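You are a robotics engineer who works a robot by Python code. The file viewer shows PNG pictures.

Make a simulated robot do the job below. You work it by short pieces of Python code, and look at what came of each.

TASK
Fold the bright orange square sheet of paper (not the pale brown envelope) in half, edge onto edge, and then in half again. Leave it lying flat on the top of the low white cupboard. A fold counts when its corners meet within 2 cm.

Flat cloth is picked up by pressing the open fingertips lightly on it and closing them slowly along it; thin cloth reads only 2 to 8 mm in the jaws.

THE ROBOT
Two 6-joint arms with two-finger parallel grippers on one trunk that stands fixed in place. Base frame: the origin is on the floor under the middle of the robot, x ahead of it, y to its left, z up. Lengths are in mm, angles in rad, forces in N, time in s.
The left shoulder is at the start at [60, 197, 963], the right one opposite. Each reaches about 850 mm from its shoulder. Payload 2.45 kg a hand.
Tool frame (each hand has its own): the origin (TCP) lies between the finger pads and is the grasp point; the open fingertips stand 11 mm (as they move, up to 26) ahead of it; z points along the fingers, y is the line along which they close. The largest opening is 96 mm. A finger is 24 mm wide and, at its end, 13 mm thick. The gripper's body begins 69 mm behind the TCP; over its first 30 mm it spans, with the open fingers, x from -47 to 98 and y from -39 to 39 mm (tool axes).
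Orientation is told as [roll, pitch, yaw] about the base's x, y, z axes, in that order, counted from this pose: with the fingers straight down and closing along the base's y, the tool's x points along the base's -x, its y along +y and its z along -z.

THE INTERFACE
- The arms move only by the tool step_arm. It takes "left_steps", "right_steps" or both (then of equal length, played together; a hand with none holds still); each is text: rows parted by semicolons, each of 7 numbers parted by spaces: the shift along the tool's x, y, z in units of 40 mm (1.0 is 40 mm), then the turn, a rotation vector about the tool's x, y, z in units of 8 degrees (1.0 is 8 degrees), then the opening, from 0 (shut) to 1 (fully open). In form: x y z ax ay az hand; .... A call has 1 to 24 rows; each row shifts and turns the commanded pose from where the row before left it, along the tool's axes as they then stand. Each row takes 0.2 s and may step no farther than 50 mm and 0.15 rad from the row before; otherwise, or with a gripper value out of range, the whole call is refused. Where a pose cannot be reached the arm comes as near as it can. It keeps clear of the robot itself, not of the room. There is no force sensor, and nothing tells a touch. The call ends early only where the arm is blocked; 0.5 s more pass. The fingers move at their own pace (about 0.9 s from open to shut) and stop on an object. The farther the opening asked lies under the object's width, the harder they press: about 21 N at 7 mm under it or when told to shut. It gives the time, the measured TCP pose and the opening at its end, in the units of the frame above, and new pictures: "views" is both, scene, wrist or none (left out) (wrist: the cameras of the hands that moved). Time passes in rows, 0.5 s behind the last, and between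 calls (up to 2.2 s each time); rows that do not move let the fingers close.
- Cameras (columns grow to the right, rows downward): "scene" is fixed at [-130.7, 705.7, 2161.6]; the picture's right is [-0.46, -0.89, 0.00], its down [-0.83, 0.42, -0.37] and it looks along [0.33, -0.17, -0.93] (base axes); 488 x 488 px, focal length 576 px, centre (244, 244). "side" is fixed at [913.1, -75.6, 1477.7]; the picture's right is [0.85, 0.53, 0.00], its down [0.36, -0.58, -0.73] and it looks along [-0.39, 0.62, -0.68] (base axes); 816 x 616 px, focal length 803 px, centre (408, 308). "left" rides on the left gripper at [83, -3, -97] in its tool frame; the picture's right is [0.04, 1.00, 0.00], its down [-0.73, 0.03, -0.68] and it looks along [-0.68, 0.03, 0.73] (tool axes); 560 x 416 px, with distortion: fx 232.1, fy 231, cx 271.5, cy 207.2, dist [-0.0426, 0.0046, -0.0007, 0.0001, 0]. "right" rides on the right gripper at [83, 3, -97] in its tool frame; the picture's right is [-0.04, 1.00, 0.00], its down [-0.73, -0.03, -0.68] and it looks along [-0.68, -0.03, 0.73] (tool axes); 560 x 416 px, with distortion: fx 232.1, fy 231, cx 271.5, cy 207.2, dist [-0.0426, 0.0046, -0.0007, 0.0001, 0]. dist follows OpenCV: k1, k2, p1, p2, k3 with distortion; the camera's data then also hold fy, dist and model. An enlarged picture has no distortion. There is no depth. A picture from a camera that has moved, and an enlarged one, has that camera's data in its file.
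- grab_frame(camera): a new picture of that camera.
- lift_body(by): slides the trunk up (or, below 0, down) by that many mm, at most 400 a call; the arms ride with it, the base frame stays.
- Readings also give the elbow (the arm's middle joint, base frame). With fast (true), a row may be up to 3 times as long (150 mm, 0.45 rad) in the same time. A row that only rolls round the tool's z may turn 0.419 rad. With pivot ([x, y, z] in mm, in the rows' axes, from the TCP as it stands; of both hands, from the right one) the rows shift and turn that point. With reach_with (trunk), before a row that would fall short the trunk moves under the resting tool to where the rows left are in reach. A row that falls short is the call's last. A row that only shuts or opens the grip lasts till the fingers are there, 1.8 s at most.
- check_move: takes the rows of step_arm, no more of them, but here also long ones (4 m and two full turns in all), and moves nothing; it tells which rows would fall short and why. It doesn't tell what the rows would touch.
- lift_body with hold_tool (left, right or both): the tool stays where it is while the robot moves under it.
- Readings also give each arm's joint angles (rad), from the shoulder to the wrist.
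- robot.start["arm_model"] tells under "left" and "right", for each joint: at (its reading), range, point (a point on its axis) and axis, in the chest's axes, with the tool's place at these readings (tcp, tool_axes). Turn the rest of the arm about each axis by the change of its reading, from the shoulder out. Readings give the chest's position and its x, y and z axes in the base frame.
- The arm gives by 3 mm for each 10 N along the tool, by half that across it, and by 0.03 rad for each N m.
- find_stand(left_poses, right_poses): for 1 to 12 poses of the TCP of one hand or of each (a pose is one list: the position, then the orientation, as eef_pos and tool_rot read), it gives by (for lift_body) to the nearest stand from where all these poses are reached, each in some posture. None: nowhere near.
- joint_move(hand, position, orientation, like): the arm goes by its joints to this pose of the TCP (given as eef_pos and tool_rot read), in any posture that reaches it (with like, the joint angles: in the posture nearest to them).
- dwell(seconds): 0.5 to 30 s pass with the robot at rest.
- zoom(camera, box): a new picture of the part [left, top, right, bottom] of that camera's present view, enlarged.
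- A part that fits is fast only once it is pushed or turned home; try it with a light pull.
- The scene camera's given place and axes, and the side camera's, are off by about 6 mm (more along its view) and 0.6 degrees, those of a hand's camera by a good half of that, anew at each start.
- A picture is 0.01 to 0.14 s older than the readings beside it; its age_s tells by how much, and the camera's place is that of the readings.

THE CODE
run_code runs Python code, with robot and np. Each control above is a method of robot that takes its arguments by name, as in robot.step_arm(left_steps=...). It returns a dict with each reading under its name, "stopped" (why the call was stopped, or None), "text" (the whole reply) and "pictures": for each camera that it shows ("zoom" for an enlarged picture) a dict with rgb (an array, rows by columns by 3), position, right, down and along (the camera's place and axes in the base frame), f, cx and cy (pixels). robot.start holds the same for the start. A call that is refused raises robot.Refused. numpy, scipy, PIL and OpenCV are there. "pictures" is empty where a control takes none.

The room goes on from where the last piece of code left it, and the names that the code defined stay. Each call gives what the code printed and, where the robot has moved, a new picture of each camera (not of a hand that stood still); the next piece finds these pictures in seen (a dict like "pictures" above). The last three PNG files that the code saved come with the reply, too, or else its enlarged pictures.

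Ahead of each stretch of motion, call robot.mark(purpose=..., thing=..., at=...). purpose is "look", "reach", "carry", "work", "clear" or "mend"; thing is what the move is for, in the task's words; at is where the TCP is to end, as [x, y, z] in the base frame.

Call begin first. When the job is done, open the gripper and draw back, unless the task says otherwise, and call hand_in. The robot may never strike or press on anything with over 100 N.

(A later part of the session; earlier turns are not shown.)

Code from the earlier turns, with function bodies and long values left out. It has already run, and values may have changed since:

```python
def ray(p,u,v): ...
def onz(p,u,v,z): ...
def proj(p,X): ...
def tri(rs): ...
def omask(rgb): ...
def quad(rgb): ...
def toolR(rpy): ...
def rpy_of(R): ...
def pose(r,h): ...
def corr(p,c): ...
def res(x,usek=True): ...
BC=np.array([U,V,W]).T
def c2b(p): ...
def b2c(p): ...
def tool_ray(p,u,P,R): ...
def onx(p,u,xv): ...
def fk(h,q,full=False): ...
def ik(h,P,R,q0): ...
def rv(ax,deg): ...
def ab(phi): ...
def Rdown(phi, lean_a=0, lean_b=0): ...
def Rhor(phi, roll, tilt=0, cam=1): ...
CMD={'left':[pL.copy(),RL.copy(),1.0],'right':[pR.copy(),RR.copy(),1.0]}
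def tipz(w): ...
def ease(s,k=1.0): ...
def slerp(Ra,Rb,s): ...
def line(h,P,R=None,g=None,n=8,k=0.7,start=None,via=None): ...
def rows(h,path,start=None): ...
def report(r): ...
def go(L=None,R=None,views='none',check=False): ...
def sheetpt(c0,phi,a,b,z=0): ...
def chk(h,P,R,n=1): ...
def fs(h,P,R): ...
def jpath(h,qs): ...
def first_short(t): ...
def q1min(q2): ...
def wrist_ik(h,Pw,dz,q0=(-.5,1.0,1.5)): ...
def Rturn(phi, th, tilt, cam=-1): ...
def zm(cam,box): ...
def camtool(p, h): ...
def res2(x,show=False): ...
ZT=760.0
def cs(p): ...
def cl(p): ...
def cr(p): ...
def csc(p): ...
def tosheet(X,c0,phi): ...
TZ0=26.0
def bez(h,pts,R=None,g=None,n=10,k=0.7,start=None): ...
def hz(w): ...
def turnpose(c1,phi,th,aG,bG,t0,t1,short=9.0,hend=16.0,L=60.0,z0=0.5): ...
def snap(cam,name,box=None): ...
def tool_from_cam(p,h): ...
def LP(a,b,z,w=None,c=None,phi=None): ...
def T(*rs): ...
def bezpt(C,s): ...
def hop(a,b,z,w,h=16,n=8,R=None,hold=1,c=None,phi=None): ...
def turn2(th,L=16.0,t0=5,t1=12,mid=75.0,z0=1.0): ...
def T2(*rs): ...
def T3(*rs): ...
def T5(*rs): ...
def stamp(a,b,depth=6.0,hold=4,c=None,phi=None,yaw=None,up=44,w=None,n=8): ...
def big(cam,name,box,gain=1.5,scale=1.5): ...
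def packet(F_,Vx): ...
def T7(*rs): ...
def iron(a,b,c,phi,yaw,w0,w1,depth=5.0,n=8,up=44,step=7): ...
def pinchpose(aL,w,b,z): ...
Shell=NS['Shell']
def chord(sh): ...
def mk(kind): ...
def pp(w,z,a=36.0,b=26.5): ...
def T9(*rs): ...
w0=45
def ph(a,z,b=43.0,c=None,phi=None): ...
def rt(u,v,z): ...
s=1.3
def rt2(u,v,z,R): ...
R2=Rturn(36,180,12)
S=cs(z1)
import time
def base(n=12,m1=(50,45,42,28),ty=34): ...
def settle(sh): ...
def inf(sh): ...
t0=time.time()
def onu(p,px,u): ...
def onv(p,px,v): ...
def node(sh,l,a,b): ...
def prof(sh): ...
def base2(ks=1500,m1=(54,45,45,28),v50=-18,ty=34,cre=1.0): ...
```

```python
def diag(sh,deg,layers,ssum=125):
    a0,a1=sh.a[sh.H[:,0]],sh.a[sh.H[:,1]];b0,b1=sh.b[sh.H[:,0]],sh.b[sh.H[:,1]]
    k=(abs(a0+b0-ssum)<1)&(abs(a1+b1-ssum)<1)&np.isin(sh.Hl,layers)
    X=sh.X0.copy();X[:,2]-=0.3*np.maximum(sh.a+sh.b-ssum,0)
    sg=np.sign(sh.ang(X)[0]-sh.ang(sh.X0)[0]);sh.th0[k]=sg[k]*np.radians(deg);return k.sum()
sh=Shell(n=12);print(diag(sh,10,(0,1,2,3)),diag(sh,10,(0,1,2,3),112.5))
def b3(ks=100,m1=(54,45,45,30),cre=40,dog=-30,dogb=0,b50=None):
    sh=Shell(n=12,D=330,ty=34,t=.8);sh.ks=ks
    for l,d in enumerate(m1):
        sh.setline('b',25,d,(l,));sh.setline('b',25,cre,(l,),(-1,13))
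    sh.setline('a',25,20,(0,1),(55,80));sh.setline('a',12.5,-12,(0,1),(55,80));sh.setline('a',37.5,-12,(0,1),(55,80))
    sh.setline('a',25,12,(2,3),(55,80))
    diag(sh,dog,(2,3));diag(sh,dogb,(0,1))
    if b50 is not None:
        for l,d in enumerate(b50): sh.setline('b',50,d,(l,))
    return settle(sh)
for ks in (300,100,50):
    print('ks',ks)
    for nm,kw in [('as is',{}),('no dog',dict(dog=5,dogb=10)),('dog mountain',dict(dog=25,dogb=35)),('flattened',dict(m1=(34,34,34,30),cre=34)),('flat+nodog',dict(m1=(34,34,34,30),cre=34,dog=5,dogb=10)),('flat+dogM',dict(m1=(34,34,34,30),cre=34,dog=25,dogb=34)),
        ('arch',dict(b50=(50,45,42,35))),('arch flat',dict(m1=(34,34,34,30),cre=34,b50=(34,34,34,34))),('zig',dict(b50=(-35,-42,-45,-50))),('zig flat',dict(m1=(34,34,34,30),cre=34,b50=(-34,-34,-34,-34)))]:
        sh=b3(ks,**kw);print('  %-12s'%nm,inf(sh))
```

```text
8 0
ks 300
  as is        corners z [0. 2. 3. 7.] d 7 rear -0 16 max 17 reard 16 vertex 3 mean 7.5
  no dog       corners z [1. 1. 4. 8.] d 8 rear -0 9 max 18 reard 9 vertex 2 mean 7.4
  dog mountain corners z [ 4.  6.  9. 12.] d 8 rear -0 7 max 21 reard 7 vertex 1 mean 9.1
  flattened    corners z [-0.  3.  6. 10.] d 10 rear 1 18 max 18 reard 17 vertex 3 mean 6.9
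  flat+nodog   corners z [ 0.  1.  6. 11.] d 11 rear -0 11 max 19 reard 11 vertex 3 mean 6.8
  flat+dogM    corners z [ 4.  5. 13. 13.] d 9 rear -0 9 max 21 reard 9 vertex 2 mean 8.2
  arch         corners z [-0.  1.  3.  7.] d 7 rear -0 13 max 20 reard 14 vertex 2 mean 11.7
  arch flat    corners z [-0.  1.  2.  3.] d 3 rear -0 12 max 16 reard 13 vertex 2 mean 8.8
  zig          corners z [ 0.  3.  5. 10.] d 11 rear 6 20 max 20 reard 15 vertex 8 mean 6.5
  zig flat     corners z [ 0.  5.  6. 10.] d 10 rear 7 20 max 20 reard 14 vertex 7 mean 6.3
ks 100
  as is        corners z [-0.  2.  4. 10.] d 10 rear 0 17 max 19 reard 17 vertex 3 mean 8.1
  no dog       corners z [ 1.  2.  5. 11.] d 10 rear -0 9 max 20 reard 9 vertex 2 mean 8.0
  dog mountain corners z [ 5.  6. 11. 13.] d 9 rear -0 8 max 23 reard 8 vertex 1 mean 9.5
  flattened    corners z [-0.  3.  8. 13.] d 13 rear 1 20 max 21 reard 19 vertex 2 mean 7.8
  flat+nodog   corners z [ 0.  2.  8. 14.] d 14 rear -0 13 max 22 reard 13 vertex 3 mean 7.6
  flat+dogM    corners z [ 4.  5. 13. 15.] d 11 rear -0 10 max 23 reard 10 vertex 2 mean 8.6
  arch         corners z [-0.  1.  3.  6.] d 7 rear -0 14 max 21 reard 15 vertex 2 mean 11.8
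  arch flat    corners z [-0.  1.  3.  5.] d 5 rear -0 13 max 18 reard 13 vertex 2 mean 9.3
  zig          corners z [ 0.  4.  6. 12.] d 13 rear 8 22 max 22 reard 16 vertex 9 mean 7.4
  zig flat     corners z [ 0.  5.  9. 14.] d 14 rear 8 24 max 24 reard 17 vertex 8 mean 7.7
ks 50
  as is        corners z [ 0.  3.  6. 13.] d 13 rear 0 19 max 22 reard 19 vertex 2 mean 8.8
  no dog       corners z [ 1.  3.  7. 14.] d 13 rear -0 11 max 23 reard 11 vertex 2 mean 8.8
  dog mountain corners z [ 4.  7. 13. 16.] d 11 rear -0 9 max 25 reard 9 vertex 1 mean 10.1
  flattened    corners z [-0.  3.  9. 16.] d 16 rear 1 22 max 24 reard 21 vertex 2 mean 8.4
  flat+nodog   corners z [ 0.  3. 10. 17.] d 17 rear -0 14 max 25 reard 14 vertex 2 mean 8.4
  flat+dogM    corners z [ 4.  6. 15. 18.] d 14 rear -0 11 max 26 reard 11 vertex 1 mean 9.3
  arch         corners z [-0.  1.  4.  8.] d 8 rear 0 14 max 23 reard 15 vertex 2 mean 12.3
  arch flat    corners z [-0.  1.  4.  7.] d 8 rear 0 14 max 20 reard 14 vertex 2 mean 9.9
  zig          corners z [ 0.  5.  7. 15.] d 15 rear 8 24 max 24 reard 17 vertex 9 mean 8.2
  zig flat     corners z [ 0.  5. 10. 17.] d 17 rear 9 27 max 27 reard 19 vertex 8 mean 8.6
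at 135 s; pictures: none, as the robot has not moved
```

```python
def b4(lines,ks=50,m1=(34,34,34,28),cre=34,dog=-32,p4=-12):
    sh=Shell(n=12,D=330,ty=34,t=.8);sh.ks=ks
    sh.setline('b',12.5,p4,(3,),(35,80))
    for l,d in enumerate(m1):
        sh.setline('b',25,d,(l,));sh.setline('b',25,cre,(l,),(-1,13))
    sh.setline('a',25,20,(0,1),(55,80));sh.setline('a',12.5,-12,(0,1),(55,80));sh.setline('a',37.5,-12,(0,1),(55,80))
    sh.setline('a',25,12,(2,3),(55,80));sh.setline('b',50,-10,(2,3),(35,80))
    diag(sh,dog,(2,3))
    for pos,d in lines: sh.setline('b',pos,d)
    return settle(sh)
print('as is',inf(b4([],m1=(54,45,45,32),cre=40)))
for L in [[],[(50,34)],[(50,25)],[(50,15)],[(62.5,34)],[(62.5,45)],[(62.5,25)],[(50,25),(62.5,25)],[(37.5,-34)],[(37.5,-34),(50,34)],[(37.5,-34),(62.5,34)],[(37.5,-20),(50,34)],[(50,-20),(62.5,34)],[(50,34),(25,20)],[(62.5,34),(12.5,34),(25,0)],[(62.5,34),(12.5,20)],[(37.5,34)]]:
    print(L,inf(b4(L)))
```

```text
as is corners z [ 0.  3.  7. 14.] d 14 rear 0 20 max 22 reard 20 vertex 2 mean 8.8
[] corners z [-0.  4. 11. 18.] d 18 rear 1 24 max 24 reard 23 vertex 2 mean 8.6
[(50, 34)] corners z [-0.  1.  4.  8.] d 8 rear 0 14 max 20 reard 15 vertex 2 mean 9.8
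[(50, 25)] corners z [-0.  1.  5. 10.] d 10 rear 0 17 max 20 reard 17 vertex 2 mean 9.3
[(50, 15)] corners z [-0.  2.  7. 13.] d 13 rear 0 19 max 22 reard 19 vertex 2 mean 8.8
[(62.5, 34)] corners z [-0.  2.  7. 12.] d 12 rear 1 18 max 21 reard 17 vertex 2 mean 8.8
[(62.5, 45)] corners z [-0.  1.  5. 10.] d 10 rear 0 15 max 21 reard 15 vertex 2 mean 9.1
[(62.5, 25)] corners z [-0.  2.  8. 14.] d 14 rear 1 20 max 22 reard 19 vertex 2 mean 8.6
[(50, 25), (62.5, 25)] corners z [-0.  1.  4.  7.] d 7 rear 0 13 max 19 reard 13 vertex 2 mean 10.2
[(37.5, -34)] corners z [ 3.  8. 19. 25.] d 22 rear 4 30 max 30 reard 26 vertex 4 mean 9.2
[(37.5, -34), (50, 34)] corners z [ 0.  3. 11. 18.] d 19 rear 1 23 max 24 reard 23 vertex 2 mean 8.1
[(37.5, -34), (62.5, 34)] corners z [ 2.  6. 17. 24.] d 23 rear 2 27 max 28 reard 25 vertex 1 mean 9.1
[(37.5, -20), (50, 34)] corners z [-0.  2.  7. 14.] d 14 rear 0 19 max 21 reard 19 vertex 2 mean 8.3
[(50, -20), (62.5, 34)] corners z [-0.  3.  9. 16.] d 16 rear 1 21 max 23 reard 20 vertex 2 mean 8.1
[(50, 34), (25, 20)] corners z [-0.  1.  6. 12.] d 12 rear 0 17 max 21 reard 17 vertex 2 mean 9.0
[(62.5, 34), (12.5, 34), (25, 0)] corners z [-0.  2. 11. 16.] d 17 rear 1 22 max 25 reard 22 vertex 1 mean 8.5
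[(62.5, 34), (12.5, 20)] corners z [-0.  1.  4.  8.] d 8 rear 0 16 max 20 reard 16 vertex 2 mean 9.6
[(37.5, 34)] corners z [-0.  1.  5.  9.] d 9 rear -0 17 max 24 reard 17 vertex 2 mean 10.7
at 135 s; pictures: none, as the robot has not moved
```

```python
RL=CMD['left'][1]
def lp(u,v,z): return c2b((u,v,z+hz(w0)))
Lp=bez('left',[lp(-141,38,38),lp(-140,41,26),lp(-140,45,-1.8)],RL,n=9,k=0.7);Lp+=[Lp[-1]]
Rp=bez('right',[rt2(-160,-52,20,R2),rt2(-164,-44,34,R2)],R2,n=9,k=0.7);Rp+=[Rp[-1]]
for p in Lp: print(np.round(b2c(p[0])-[0,0,hz(w0)],1))
t=robot.check_move(left_steps=rows('left',Lp),right_steps=rows('right',Rp))['text'];print(t)
if t.startswith('every row'):
    robot.mark(purpose='mend',thing='folded orange sheet of paper',at=[float(x) for x in Lp[-1][0]])
    r=go(L=Lp,R=Rp)
    z1=big('side','z1',[220,410,380,560],1.0,1.3)
    z3=big('left','z3',[160,110,400,310],1.2,1.3)
    z2=big('right','z2',[190,0,390,170],1.4,1.3)
```

```text
[-143.1   20.    31.4]
[-142.5   25.2   32.5]
[-141.8   30.7   32.2]
[-141.1   35.4   29.7]
[-140.6   38.9   24.8]
[-140.3   41.4   17.8]
[-140.1   43.1   10. ]
[-140.    44.3    2.8]
[-140.    45.    -1.8]
[-140.    45.    -1.8]
every row is in reach
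left tcp [-140.89   44.19   27.  ] err [-0.89 -0.81  3.2 ] rot err [0.   0.23 0.17] w 45.2 tip [-140.99   44.19    2.73] q [ 0.19  0.77  0.    1.4  -0.43  0.95 -2.3 ]
right tcp [-149.95  -63.55   38.8 ] err [-0.9   1.02 -0.61] rot err [-0.    0.07 -0.07] w 0.0 tip [-164.55  -43.42   33.53] q [-0.43  1.23  0.    1.68  2.04  0.9   1.75]
t 137.4 stopped None chest [0.3, -0.7, 961.9]
at 137 s; pictures: scene, right, left, side, z1.png, z3.png, z2.png
```

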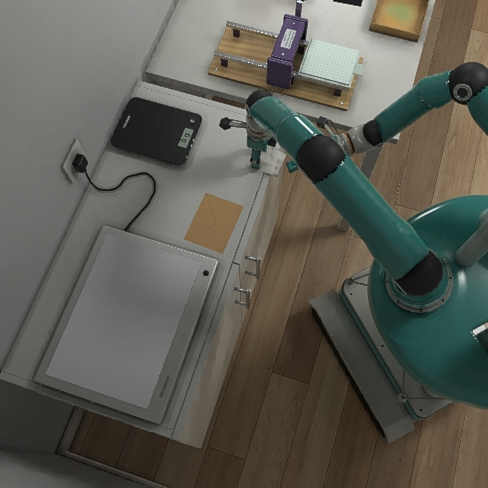

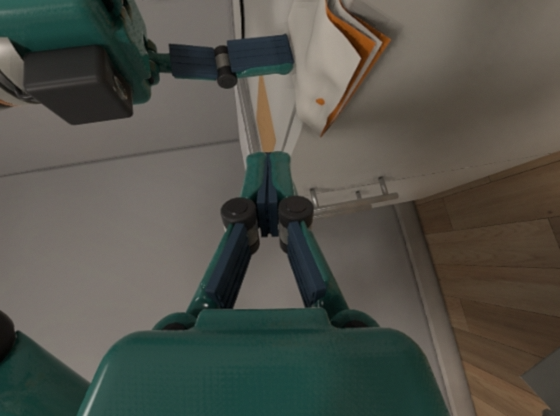

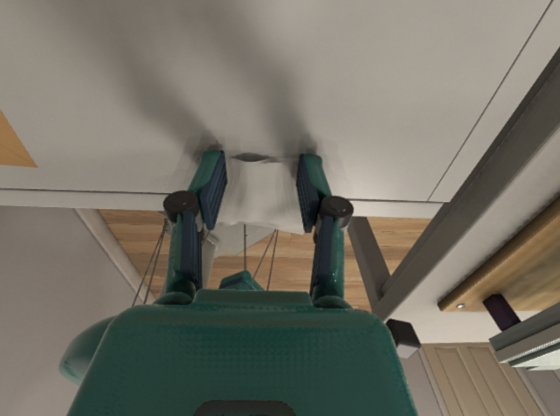

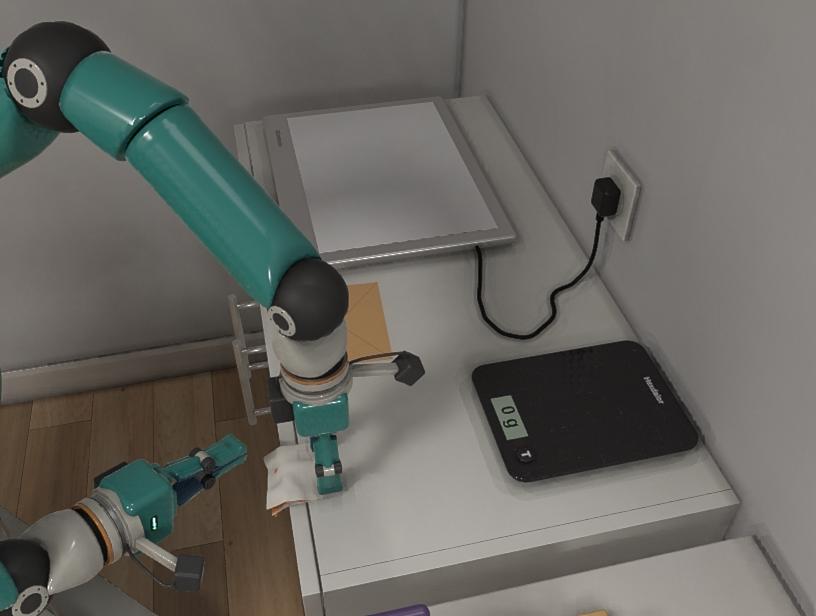

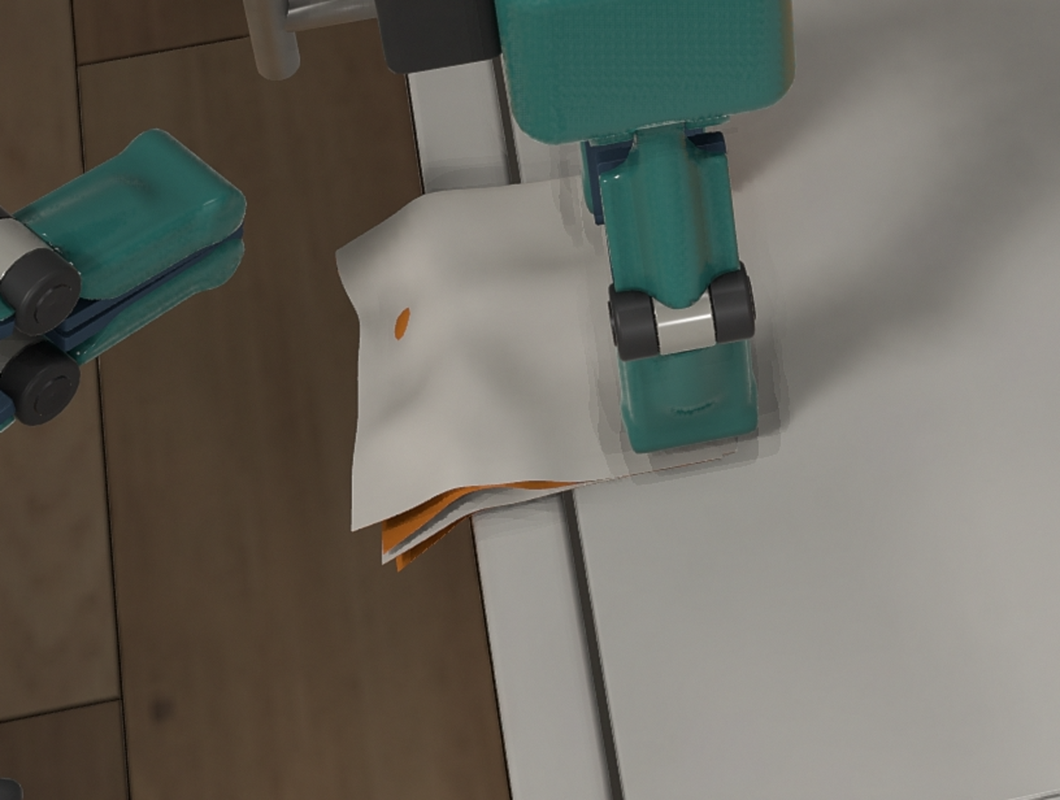

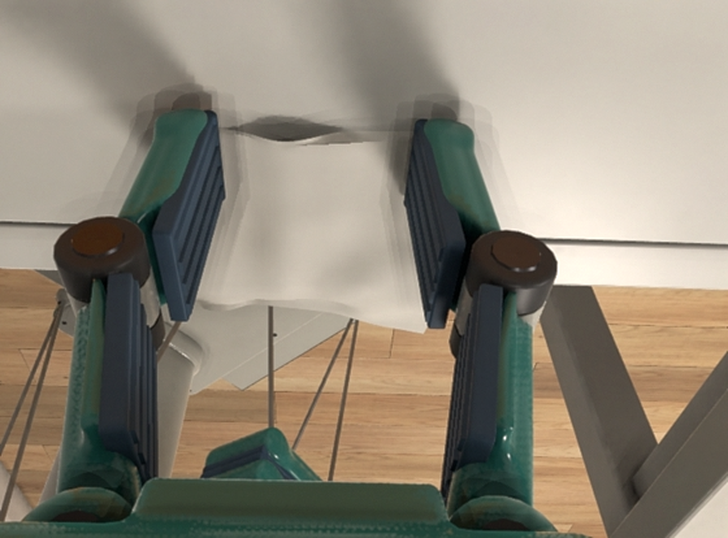

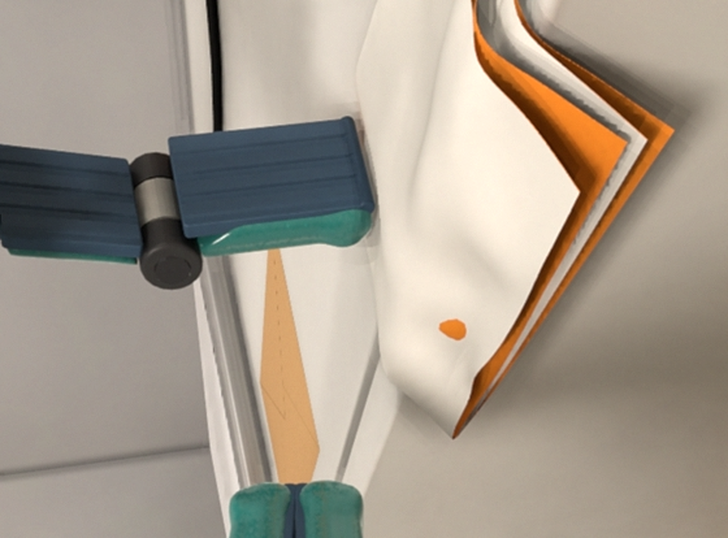

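```python
S=cs(z1);Rr=cr(z2);Lc=cl(z3)
for k,(a_,b_) in {'P4':((352,531),(580,192)),'P1':((399,572),(675,130)),'P2':((383,565),(646,138)),'crease':((336,255),(454,438))}.items():
    X,e=tri([ray(S,a_[0]/s,a_[1]/s),ray(Rr,b_[0]/s,b_[1]/s)]);x=b2c(X);print(k,np.round(x,1),np.round(e,1))
print('rr low',np.round(b2c(onz(S,737/s,453/s,ZT+0.5)),1),'rr top',np.round(b2c(onz(S,724/s,458/s,ZT+1.5)),1))
for px in [(225,130),(345,130),(400,133),(345,143),(400,140)]: print(px,np.round(b2c(onz(Lc,px[0]/s,px[1]/s,ZT+1)),1))
for px in [(100,222),(600,240)]: print('gap',np.round(b2c(onz(Lc,px[0]/s,px[1]/s,ZT)),1))
for px in [(20,267),(700,290)]: print('edge',np.round(b2c(onz(Lc,px[0]/s,px[1]/s,ZT-2.3)),1))
```

```text
P4 [-105.5  -23.5   -1.8] [0.1 0.1]
P1 [-104.6  -16.3  -17.1] [0.1 0.1]
P2 [-102.9  -18.9  -11. ] [0.1 0.1]
crease [-175.9  -20.4   -7.1] [0.1 0.1]
rr low [-104.5   51.7    0.5] rr top [-103.3   49.     1.5]
(225, 130) [-161.4   51.3    1. ]
(345, 130) [-133.5   52.4    1. ]
(400, 133) [-120.6   52.1    1. ]
(345, 143) [-133.3   48.9    1. ]
(400, 140) [-120.4   50.2    1. ]
gap [-197.5   21.3    0. ]
gap [-62.8  20.6   0. ]
edge [-225.8    1.4   -2.3]
edge [-25.2   0.3  -2.3]
at 137 s; pictures: none, as the robot has not moved
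```

```python
Lp=line('left',lp(-140,18.5,-1.6),RL,n=7,k=0.8);Lp+=[Lp[-1]]
Rp=bez('right',[rt2(-172,-22,37,R2),rt2(-176,-11,33,R2)],R2,n=8,k=0.7)
t=robot.check_move(left_steps=rows('left',Lp),right_steps=rows('right',Rp))['text'];print(t)
if t.startswith('every row'):
    robot.mark(purpose='mend',thing='folded orange sheet of paper',at=[float(x) for x in Lp[-1][0]])
    r=go(L=Lp,R=Rp)
    z1=big('side','z1',[200,410,360,560],1.0,1.3)
    z3=big('left','z3',[160,110,400,310],1.2,1.3)
    z2=big('right','z2',[190,0,430,200],1.4,1.3)
```

```text
every row is in reach
left tcp [-139.69   19.01   26.9 ] err [0.31 0.51 2.9 ] rot err [ 0.29 -0.    0.17] w 45.2 tip [-139.69   19.13    2.63] q [ 0.16  0.72  0.    1.52 -0.46  0.89 -2.24]
right tcp [-161.03  -28.59   37.  ] err [ 0.02  2.98 -1.41] rot err [-0.1   0.    0.05] w 0.0 tip [-175.66   -8.49   31.68] q [-0.47  1.29  0.    1.54  2.02  0.85  1.84]
t 139.3 stopped None chest [0.8, -0.5, 961.7]
at 139 s; pictures: scene, right, left, side, z1.png, z3.png, z2.png
```

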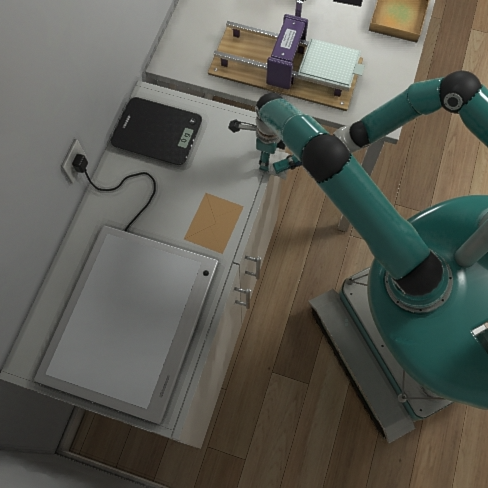

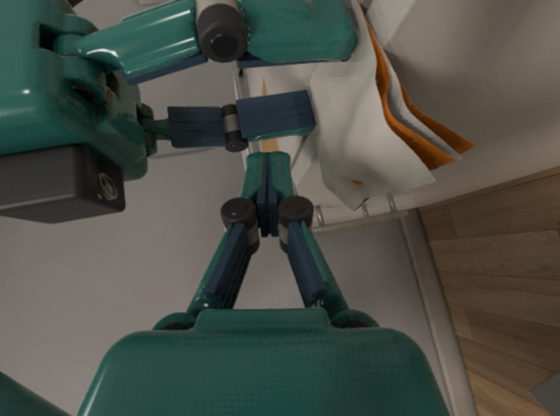

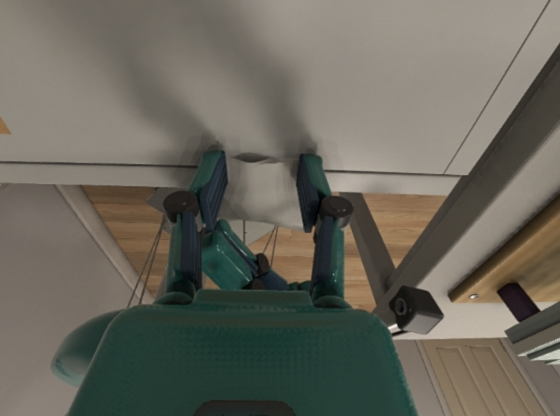

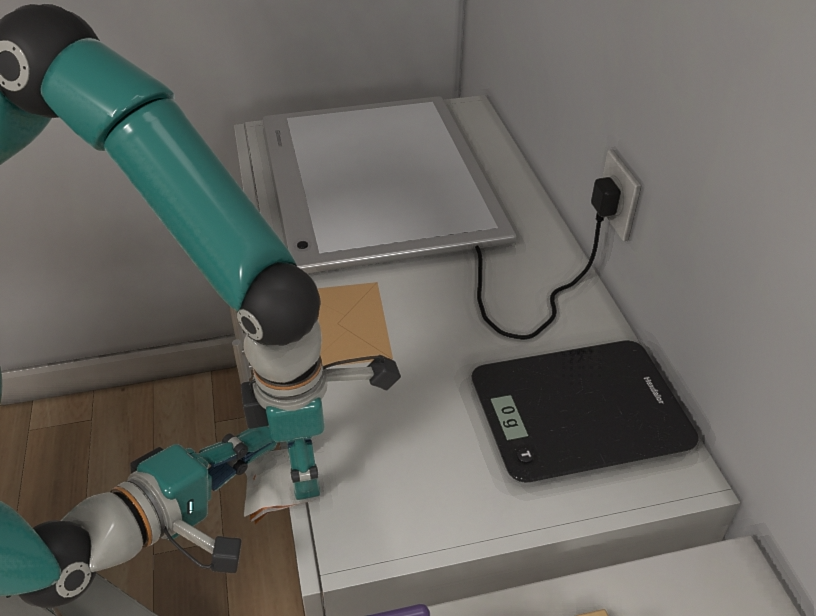

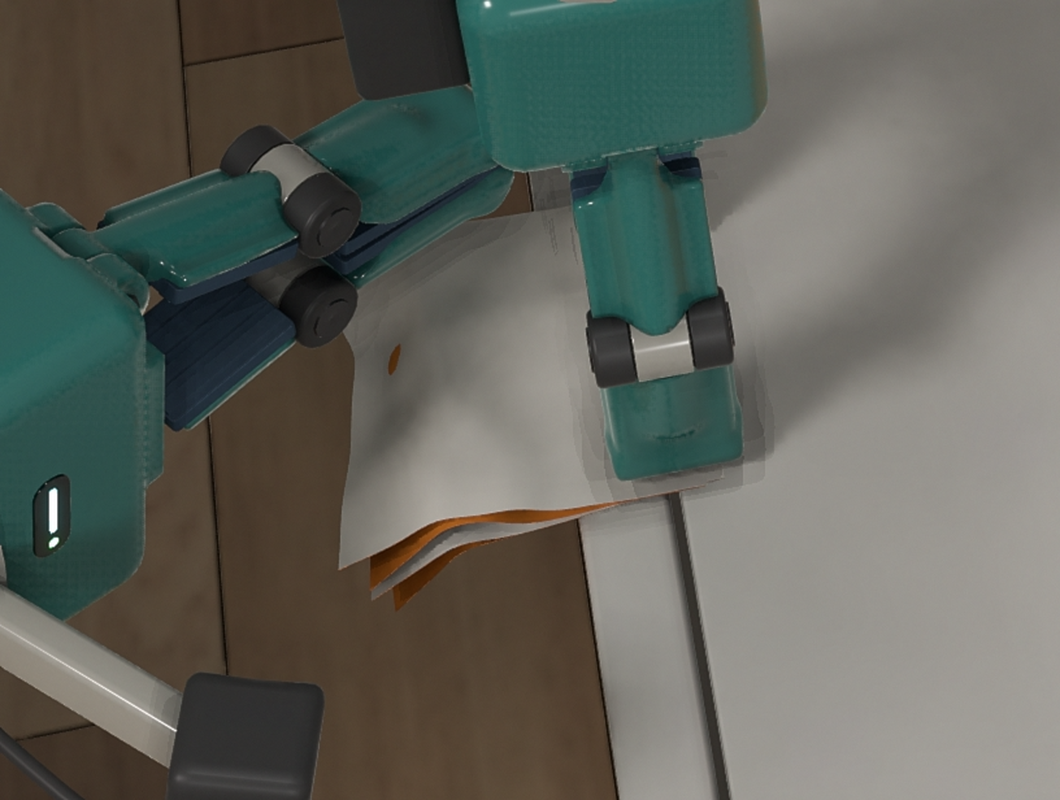

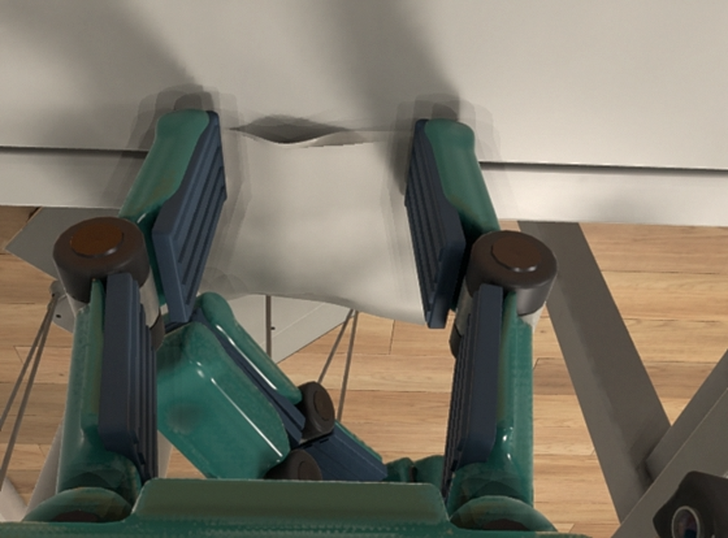

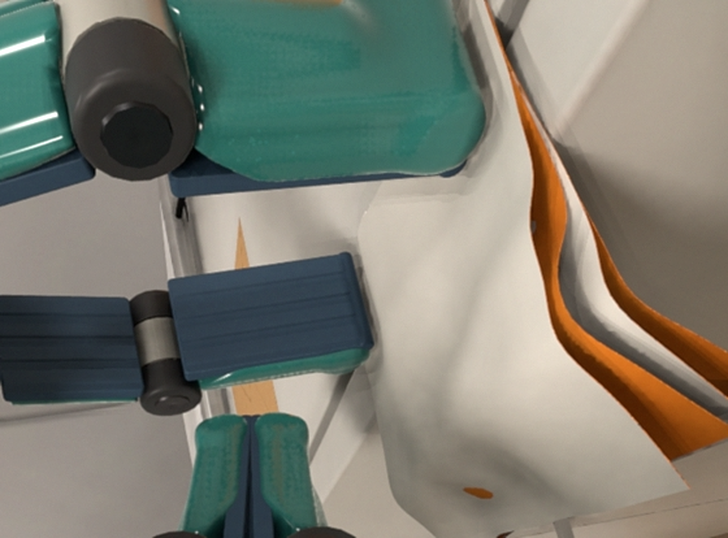

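```python
Rp=bez('right',[rt2(-176,-12.5,20,R2),rt2(-176,-12,-4,R2),rt2(-176,-11,-19,R2)],R2,n=10,k=0.6)
t=robot.check_move(right_steps=rows('right',Rp))['text'];print(t)
if t.startswith('every row'):
    robot.mark(purpose='mend',thing='folded orange sheet of paper',at=[float(x) for x in Rp[-1][0]])
    r=go(R=Rp)
    z1=big('side','z1',[220,410,380,560],1.0,1.3)
    z3=big('left','z3',[160,110,400,310],1.2,1.3)
    z2=big('right','z2',[170,0,410,200],1.4,1.3)
```

```text
every row is in reach
left tcp [-139.2    17.38   25.5 ] err [ 0.8  -1.12  1.5 ] rot err [-0.11  0.23  0.28] w 45.2 tip [-139.29   17.34    1.23] q [ 0.16  0.72  0.    1.52 -0.45  0.89 -2.24]
right tcp [-160.4   -30.64  -10.1 ] err [0.65 0.93 3.49] rot err [ 0.56  0.27 -0.12] w 0.0 tip [-174.99  -10.44  -15.12] q [-0.44  1.41  0.    1.46  2.03  0.89  1.78]
t 141.6 stopped None chest [0.3, -0.9, 961.2]
at 142 s; pictures: scene, right, side, z1.png, z3.png, z2.png
```

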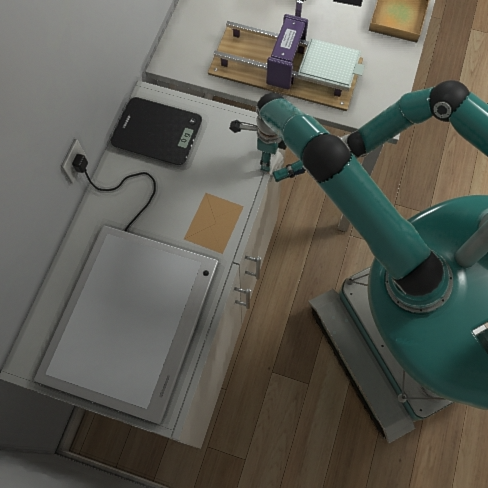

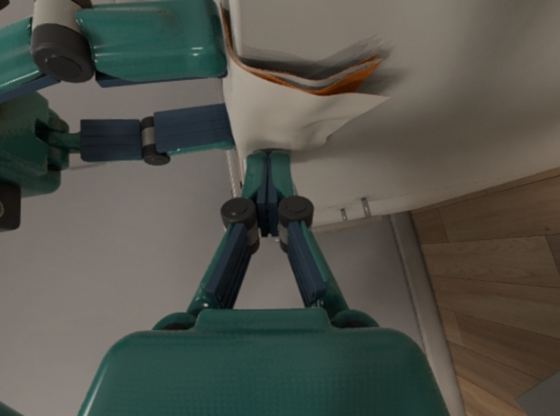

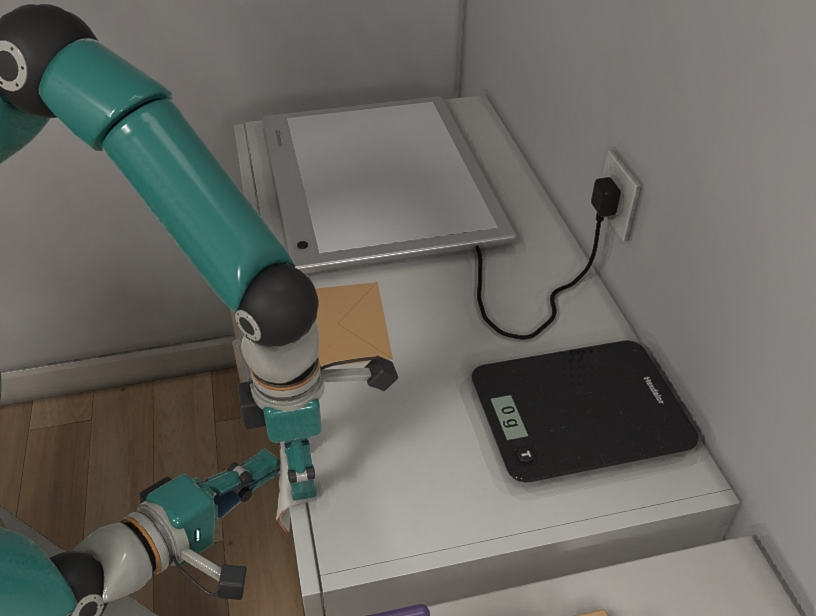

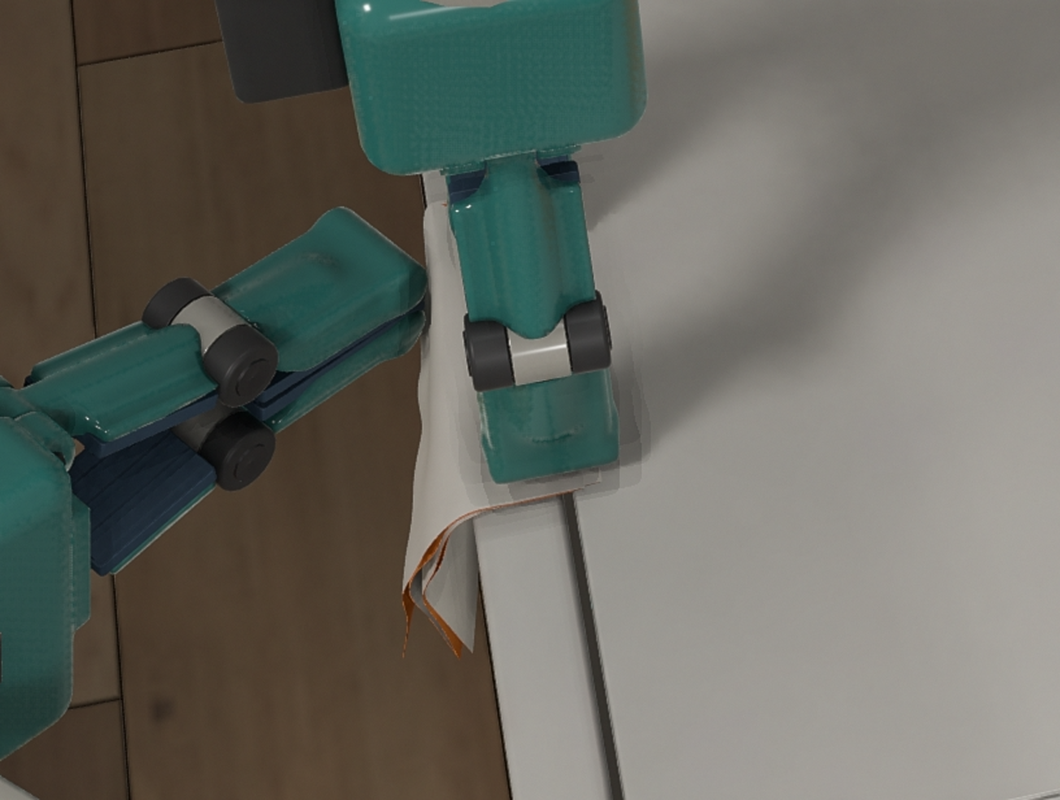

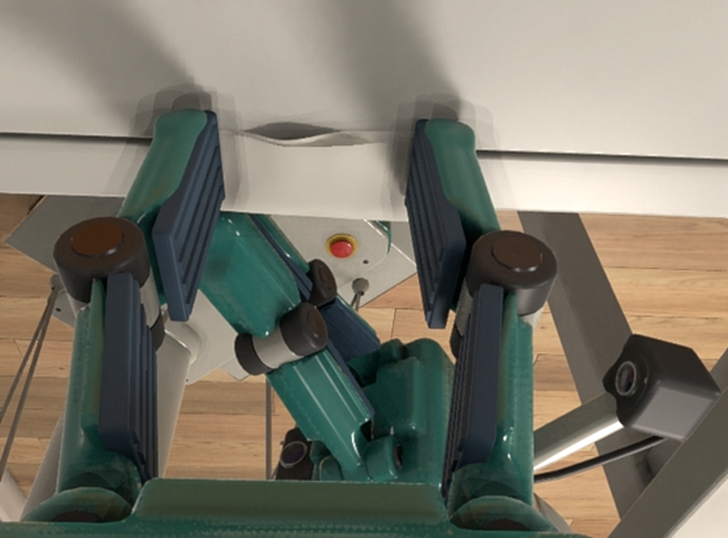

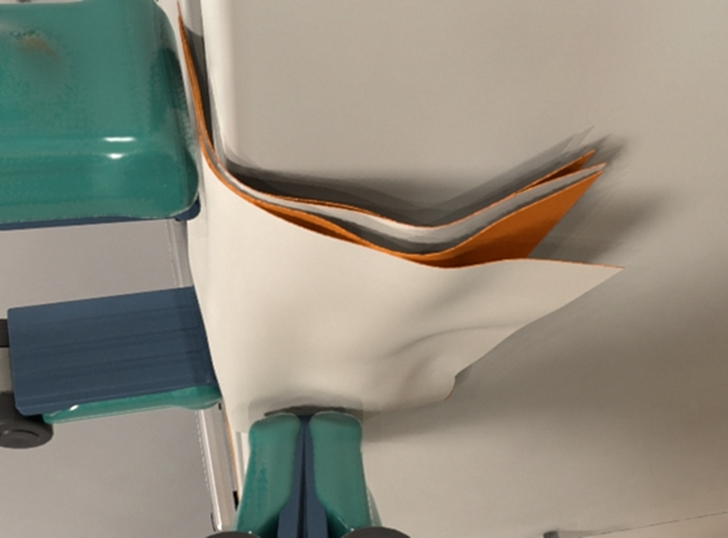

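```python
Rp=bez('right',[rt2(-172,-24,-17,R2),rt2(-156,-56,-14,R2),rt2(-148,-70,-4,R2)],R2,n=7,k=0.7)
t=robot.check_move(right_steps=rows('right',Rp))['text'];print(t)
if t.startswith('every row'):
    robot.mark(purpose='clear',thing='folded orange sheet of paper',at=[float(x) for x in Rp[-1][0]])
    r=go(R=Rp)
    z1=big('side','z1',[220,410,380,560],1.0,1.3)
    z3=big('left','z3',[160,110,400,310],1.2,1.3)
    z2=big('right','z2',[170,0,380,170],1.4,1.3)
```

```text
every row is in reach
left tcp [-137.92   17.52   25.9 ] err [ 2.08 -0.98  1.9 ] rot err [-0.06  0.12  0.11] w 45.2 tip [-137.97   17.5     1.63] q [ 0.16  0.72  0.    1.52 -0.45  0.89 -2.24]
right tcp [-134.25  -88.98    2.  ] err [-1.2   1.6   0.59] rot err [-0.04  0.11 -0.12] w 0.0 tip [-148.83  -68.83   -3.27] q [-0.34  1.28  0.    1.73  2.01  0.95  1.66]
t 143.4 stopped None chest [0.0, -0.5, 961.8]
at 143 s; pictures: scene, right, side, z1.png, z3.png, z2.png
```

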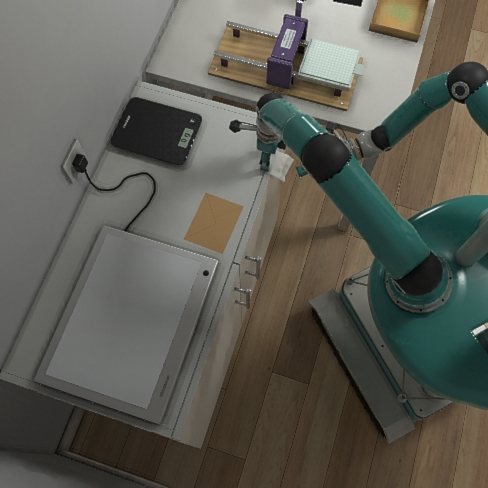

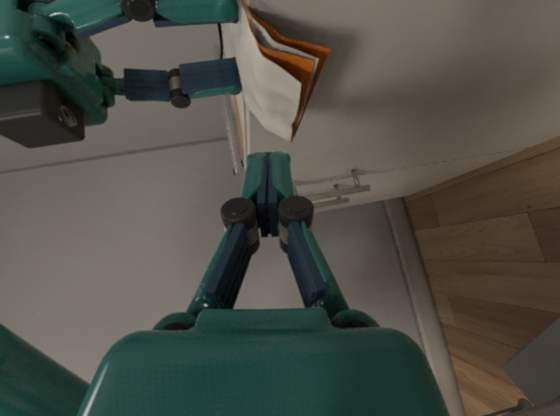

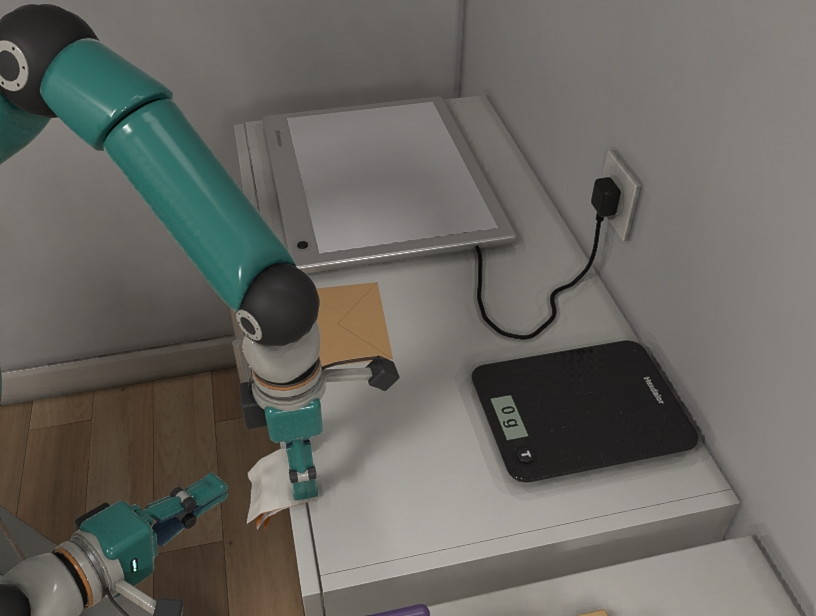

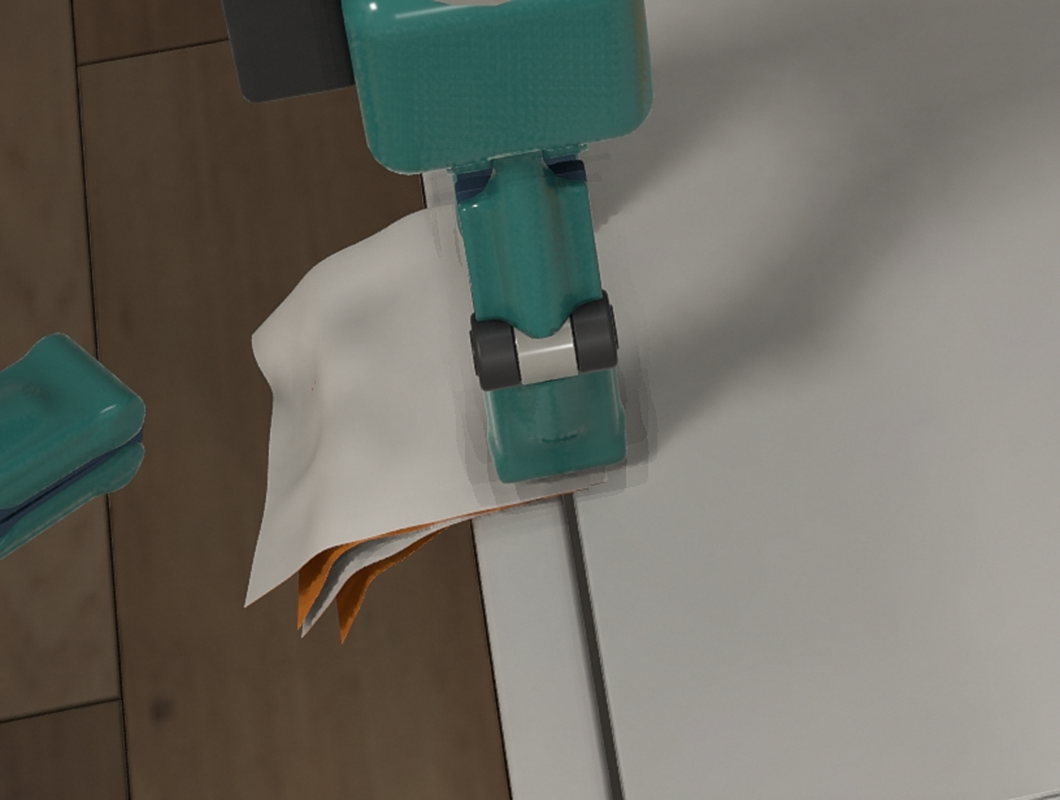

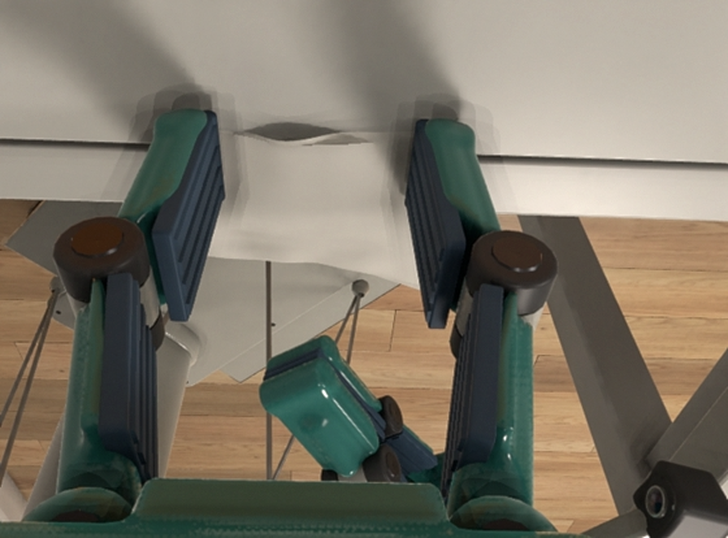

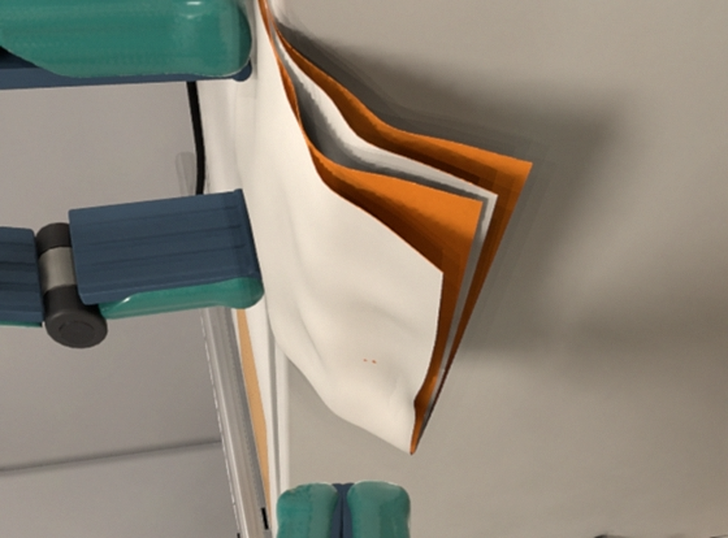

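```python
S=cs(z1);Rr=cr(z2);Lc=cl(z3);Q={}
for k,(a_,b_) in {'P4':((244,607),(443,273)),'P1':((342,645),(531,163)),'P3':((298,631),(482,202)),'P2':((302,638),(496,195)),'crease':((252,343),(411,454)),'P4k':((320,553),(330,188)),'P1k':((375,575),(385,124)),'crk':((315,268),(335,407))}.items():
    X,e=tri([ray(S,a_[0]/s,a_[1]/s),ray(Rr,b_[0]/s,b_[1]/s)]);x=b2c(X);Q[k]=x;print(k,np.round(x,1),np.round(e,1),np.round(np.degrees(np.arctan2(-x[2]-0.5,-x[1])),1))
print(np.linalg.norm(Q['P4']-Q['P1']))
print('rr low',np.round(b2c(onz(S,607/s,483/s,ZT+0.5)),1))
```

```text
P4 [-105.1  -46.7  -19.3] [0.1 0.1] 21.9
P1 [-104.   -30.   -37.1] [0.3 0.3] 50.7
P3 [-102.5  -37.5  -26.9] [0.3 0.3] 35.1
P2 [-102.1  -37.   -29.1] [0.2 0.2] 37.7
crease [-173.6  -40.9  -27.6] [0.5 0.5] 33.6
P4k [-104.7  -30.4   -5.5] [0.3 0.3] 9.3
P1k [-104.   -20.9  -15.7] [0.1 0.1] 36.0
crk [-176.6  -24.8  -11.5] [0.4 0.4] 24.0
24.415576685566535
rr low [-103.5   26.     0.5]
at 143 s; pictures: none, as the robot has not moved
```

```python
R3=Rturn(20,180,12)
Rp=bez('right',[rt2(-140,-64,26,R3),rt2(-127,-32,28,R3),rt2(-126,-25,12,R3)],R3,n=7,k=0.5)
Rp+=bez('right',[rt2(-126,-24,-8,R3),rt2(-126,-16,-14,R3),rt2(-126,-8.5,-15,R3)],R3,n=7,k=0.5,start=Rp[-1]);Rp+=[Rp[-1]]
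for p in Rp: print(np.round(b2c(p[0]+p[1][:,2]*TZ0),1),np.round(b2c(p[0]+p[1]@[83,3,-97])))
t=robot.check_move(right_steps=rows('right',Rp))['text'];print(t)
if t.startswith('every row'):
    robot.mark(purpose='mend',thing='folded orange sheet of paper',at=[float(x) for x in Rp[-1][0]])
    r=go(R=Rp)
    z1=big('side','z1',[220,410,380,560],1.0,1.3)
    z3=big('left','z3',[160,110,400,310],1.2,1.3)
    z2=big('right','z2',[150,40,390,240],1.4,1.3)
```

```text
[-147.2  -68.4    4.1] [  -9. -117.   27.]
[-144.1  -63.    13. ] [  -8. -119.   36.]
[-139.3  -54.    19.5] [  -8. -119.   42.]
[-133.9  -43.4   21.9] [  -7. -117.   45.]
[-129.1  -33.9   20.3] [  -8. -116.   43.]
[-126.6  -27.8   16.2] [  -7. -113.   39.]
[-126.  -25.   12.] [  -7. -110.   35.]
[-126.   -24.5    6.5] [  -7. -110.   29.]
[-126.   -23.2   -0.2] [  -7. -108.   22.]
[-126.   -20.7   -6.2] [  -7. -106.   16.]
[-126.   -17.5  -10.6] [  -7. -103.   12.]
[-126.   -13.9  -13.3] [ -7. -99.   9.]
[-126.   -10.7  -14.5] [ -7. -96.   8.]
[-126.    -8.5  -15. ] [ -7. -94.   8.]
[-126.    -8.5  -15. ] [ -7. -94.   8.]
every row is in reach
left tcp [-137.99   17.59   26.  ] err [ 2.01 -0.91  2.  ] rot err [0.   0.06 0.17] w 45.2 tip [-138.02   17.59    1.73] q [ 0.16  0.72  0.    1.52 -0.45  0.89 -2.24]
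right tcp [-117.41  -32.31   -9.1 ] err [-0.11  0.09  0.49] rot err [ 0.22 -0.16 -0.11] w 0.0 tip [-125.86   -8.91  -14.32] q [-0.44  1.36  0.    1.63  2.44  0.93  1.52]
t 146.4 stopped None chest [-0.3, -0.7, 961.8]
at 146 s; pictures: scene, right, side, z1.png, z3.png, z2.png
```

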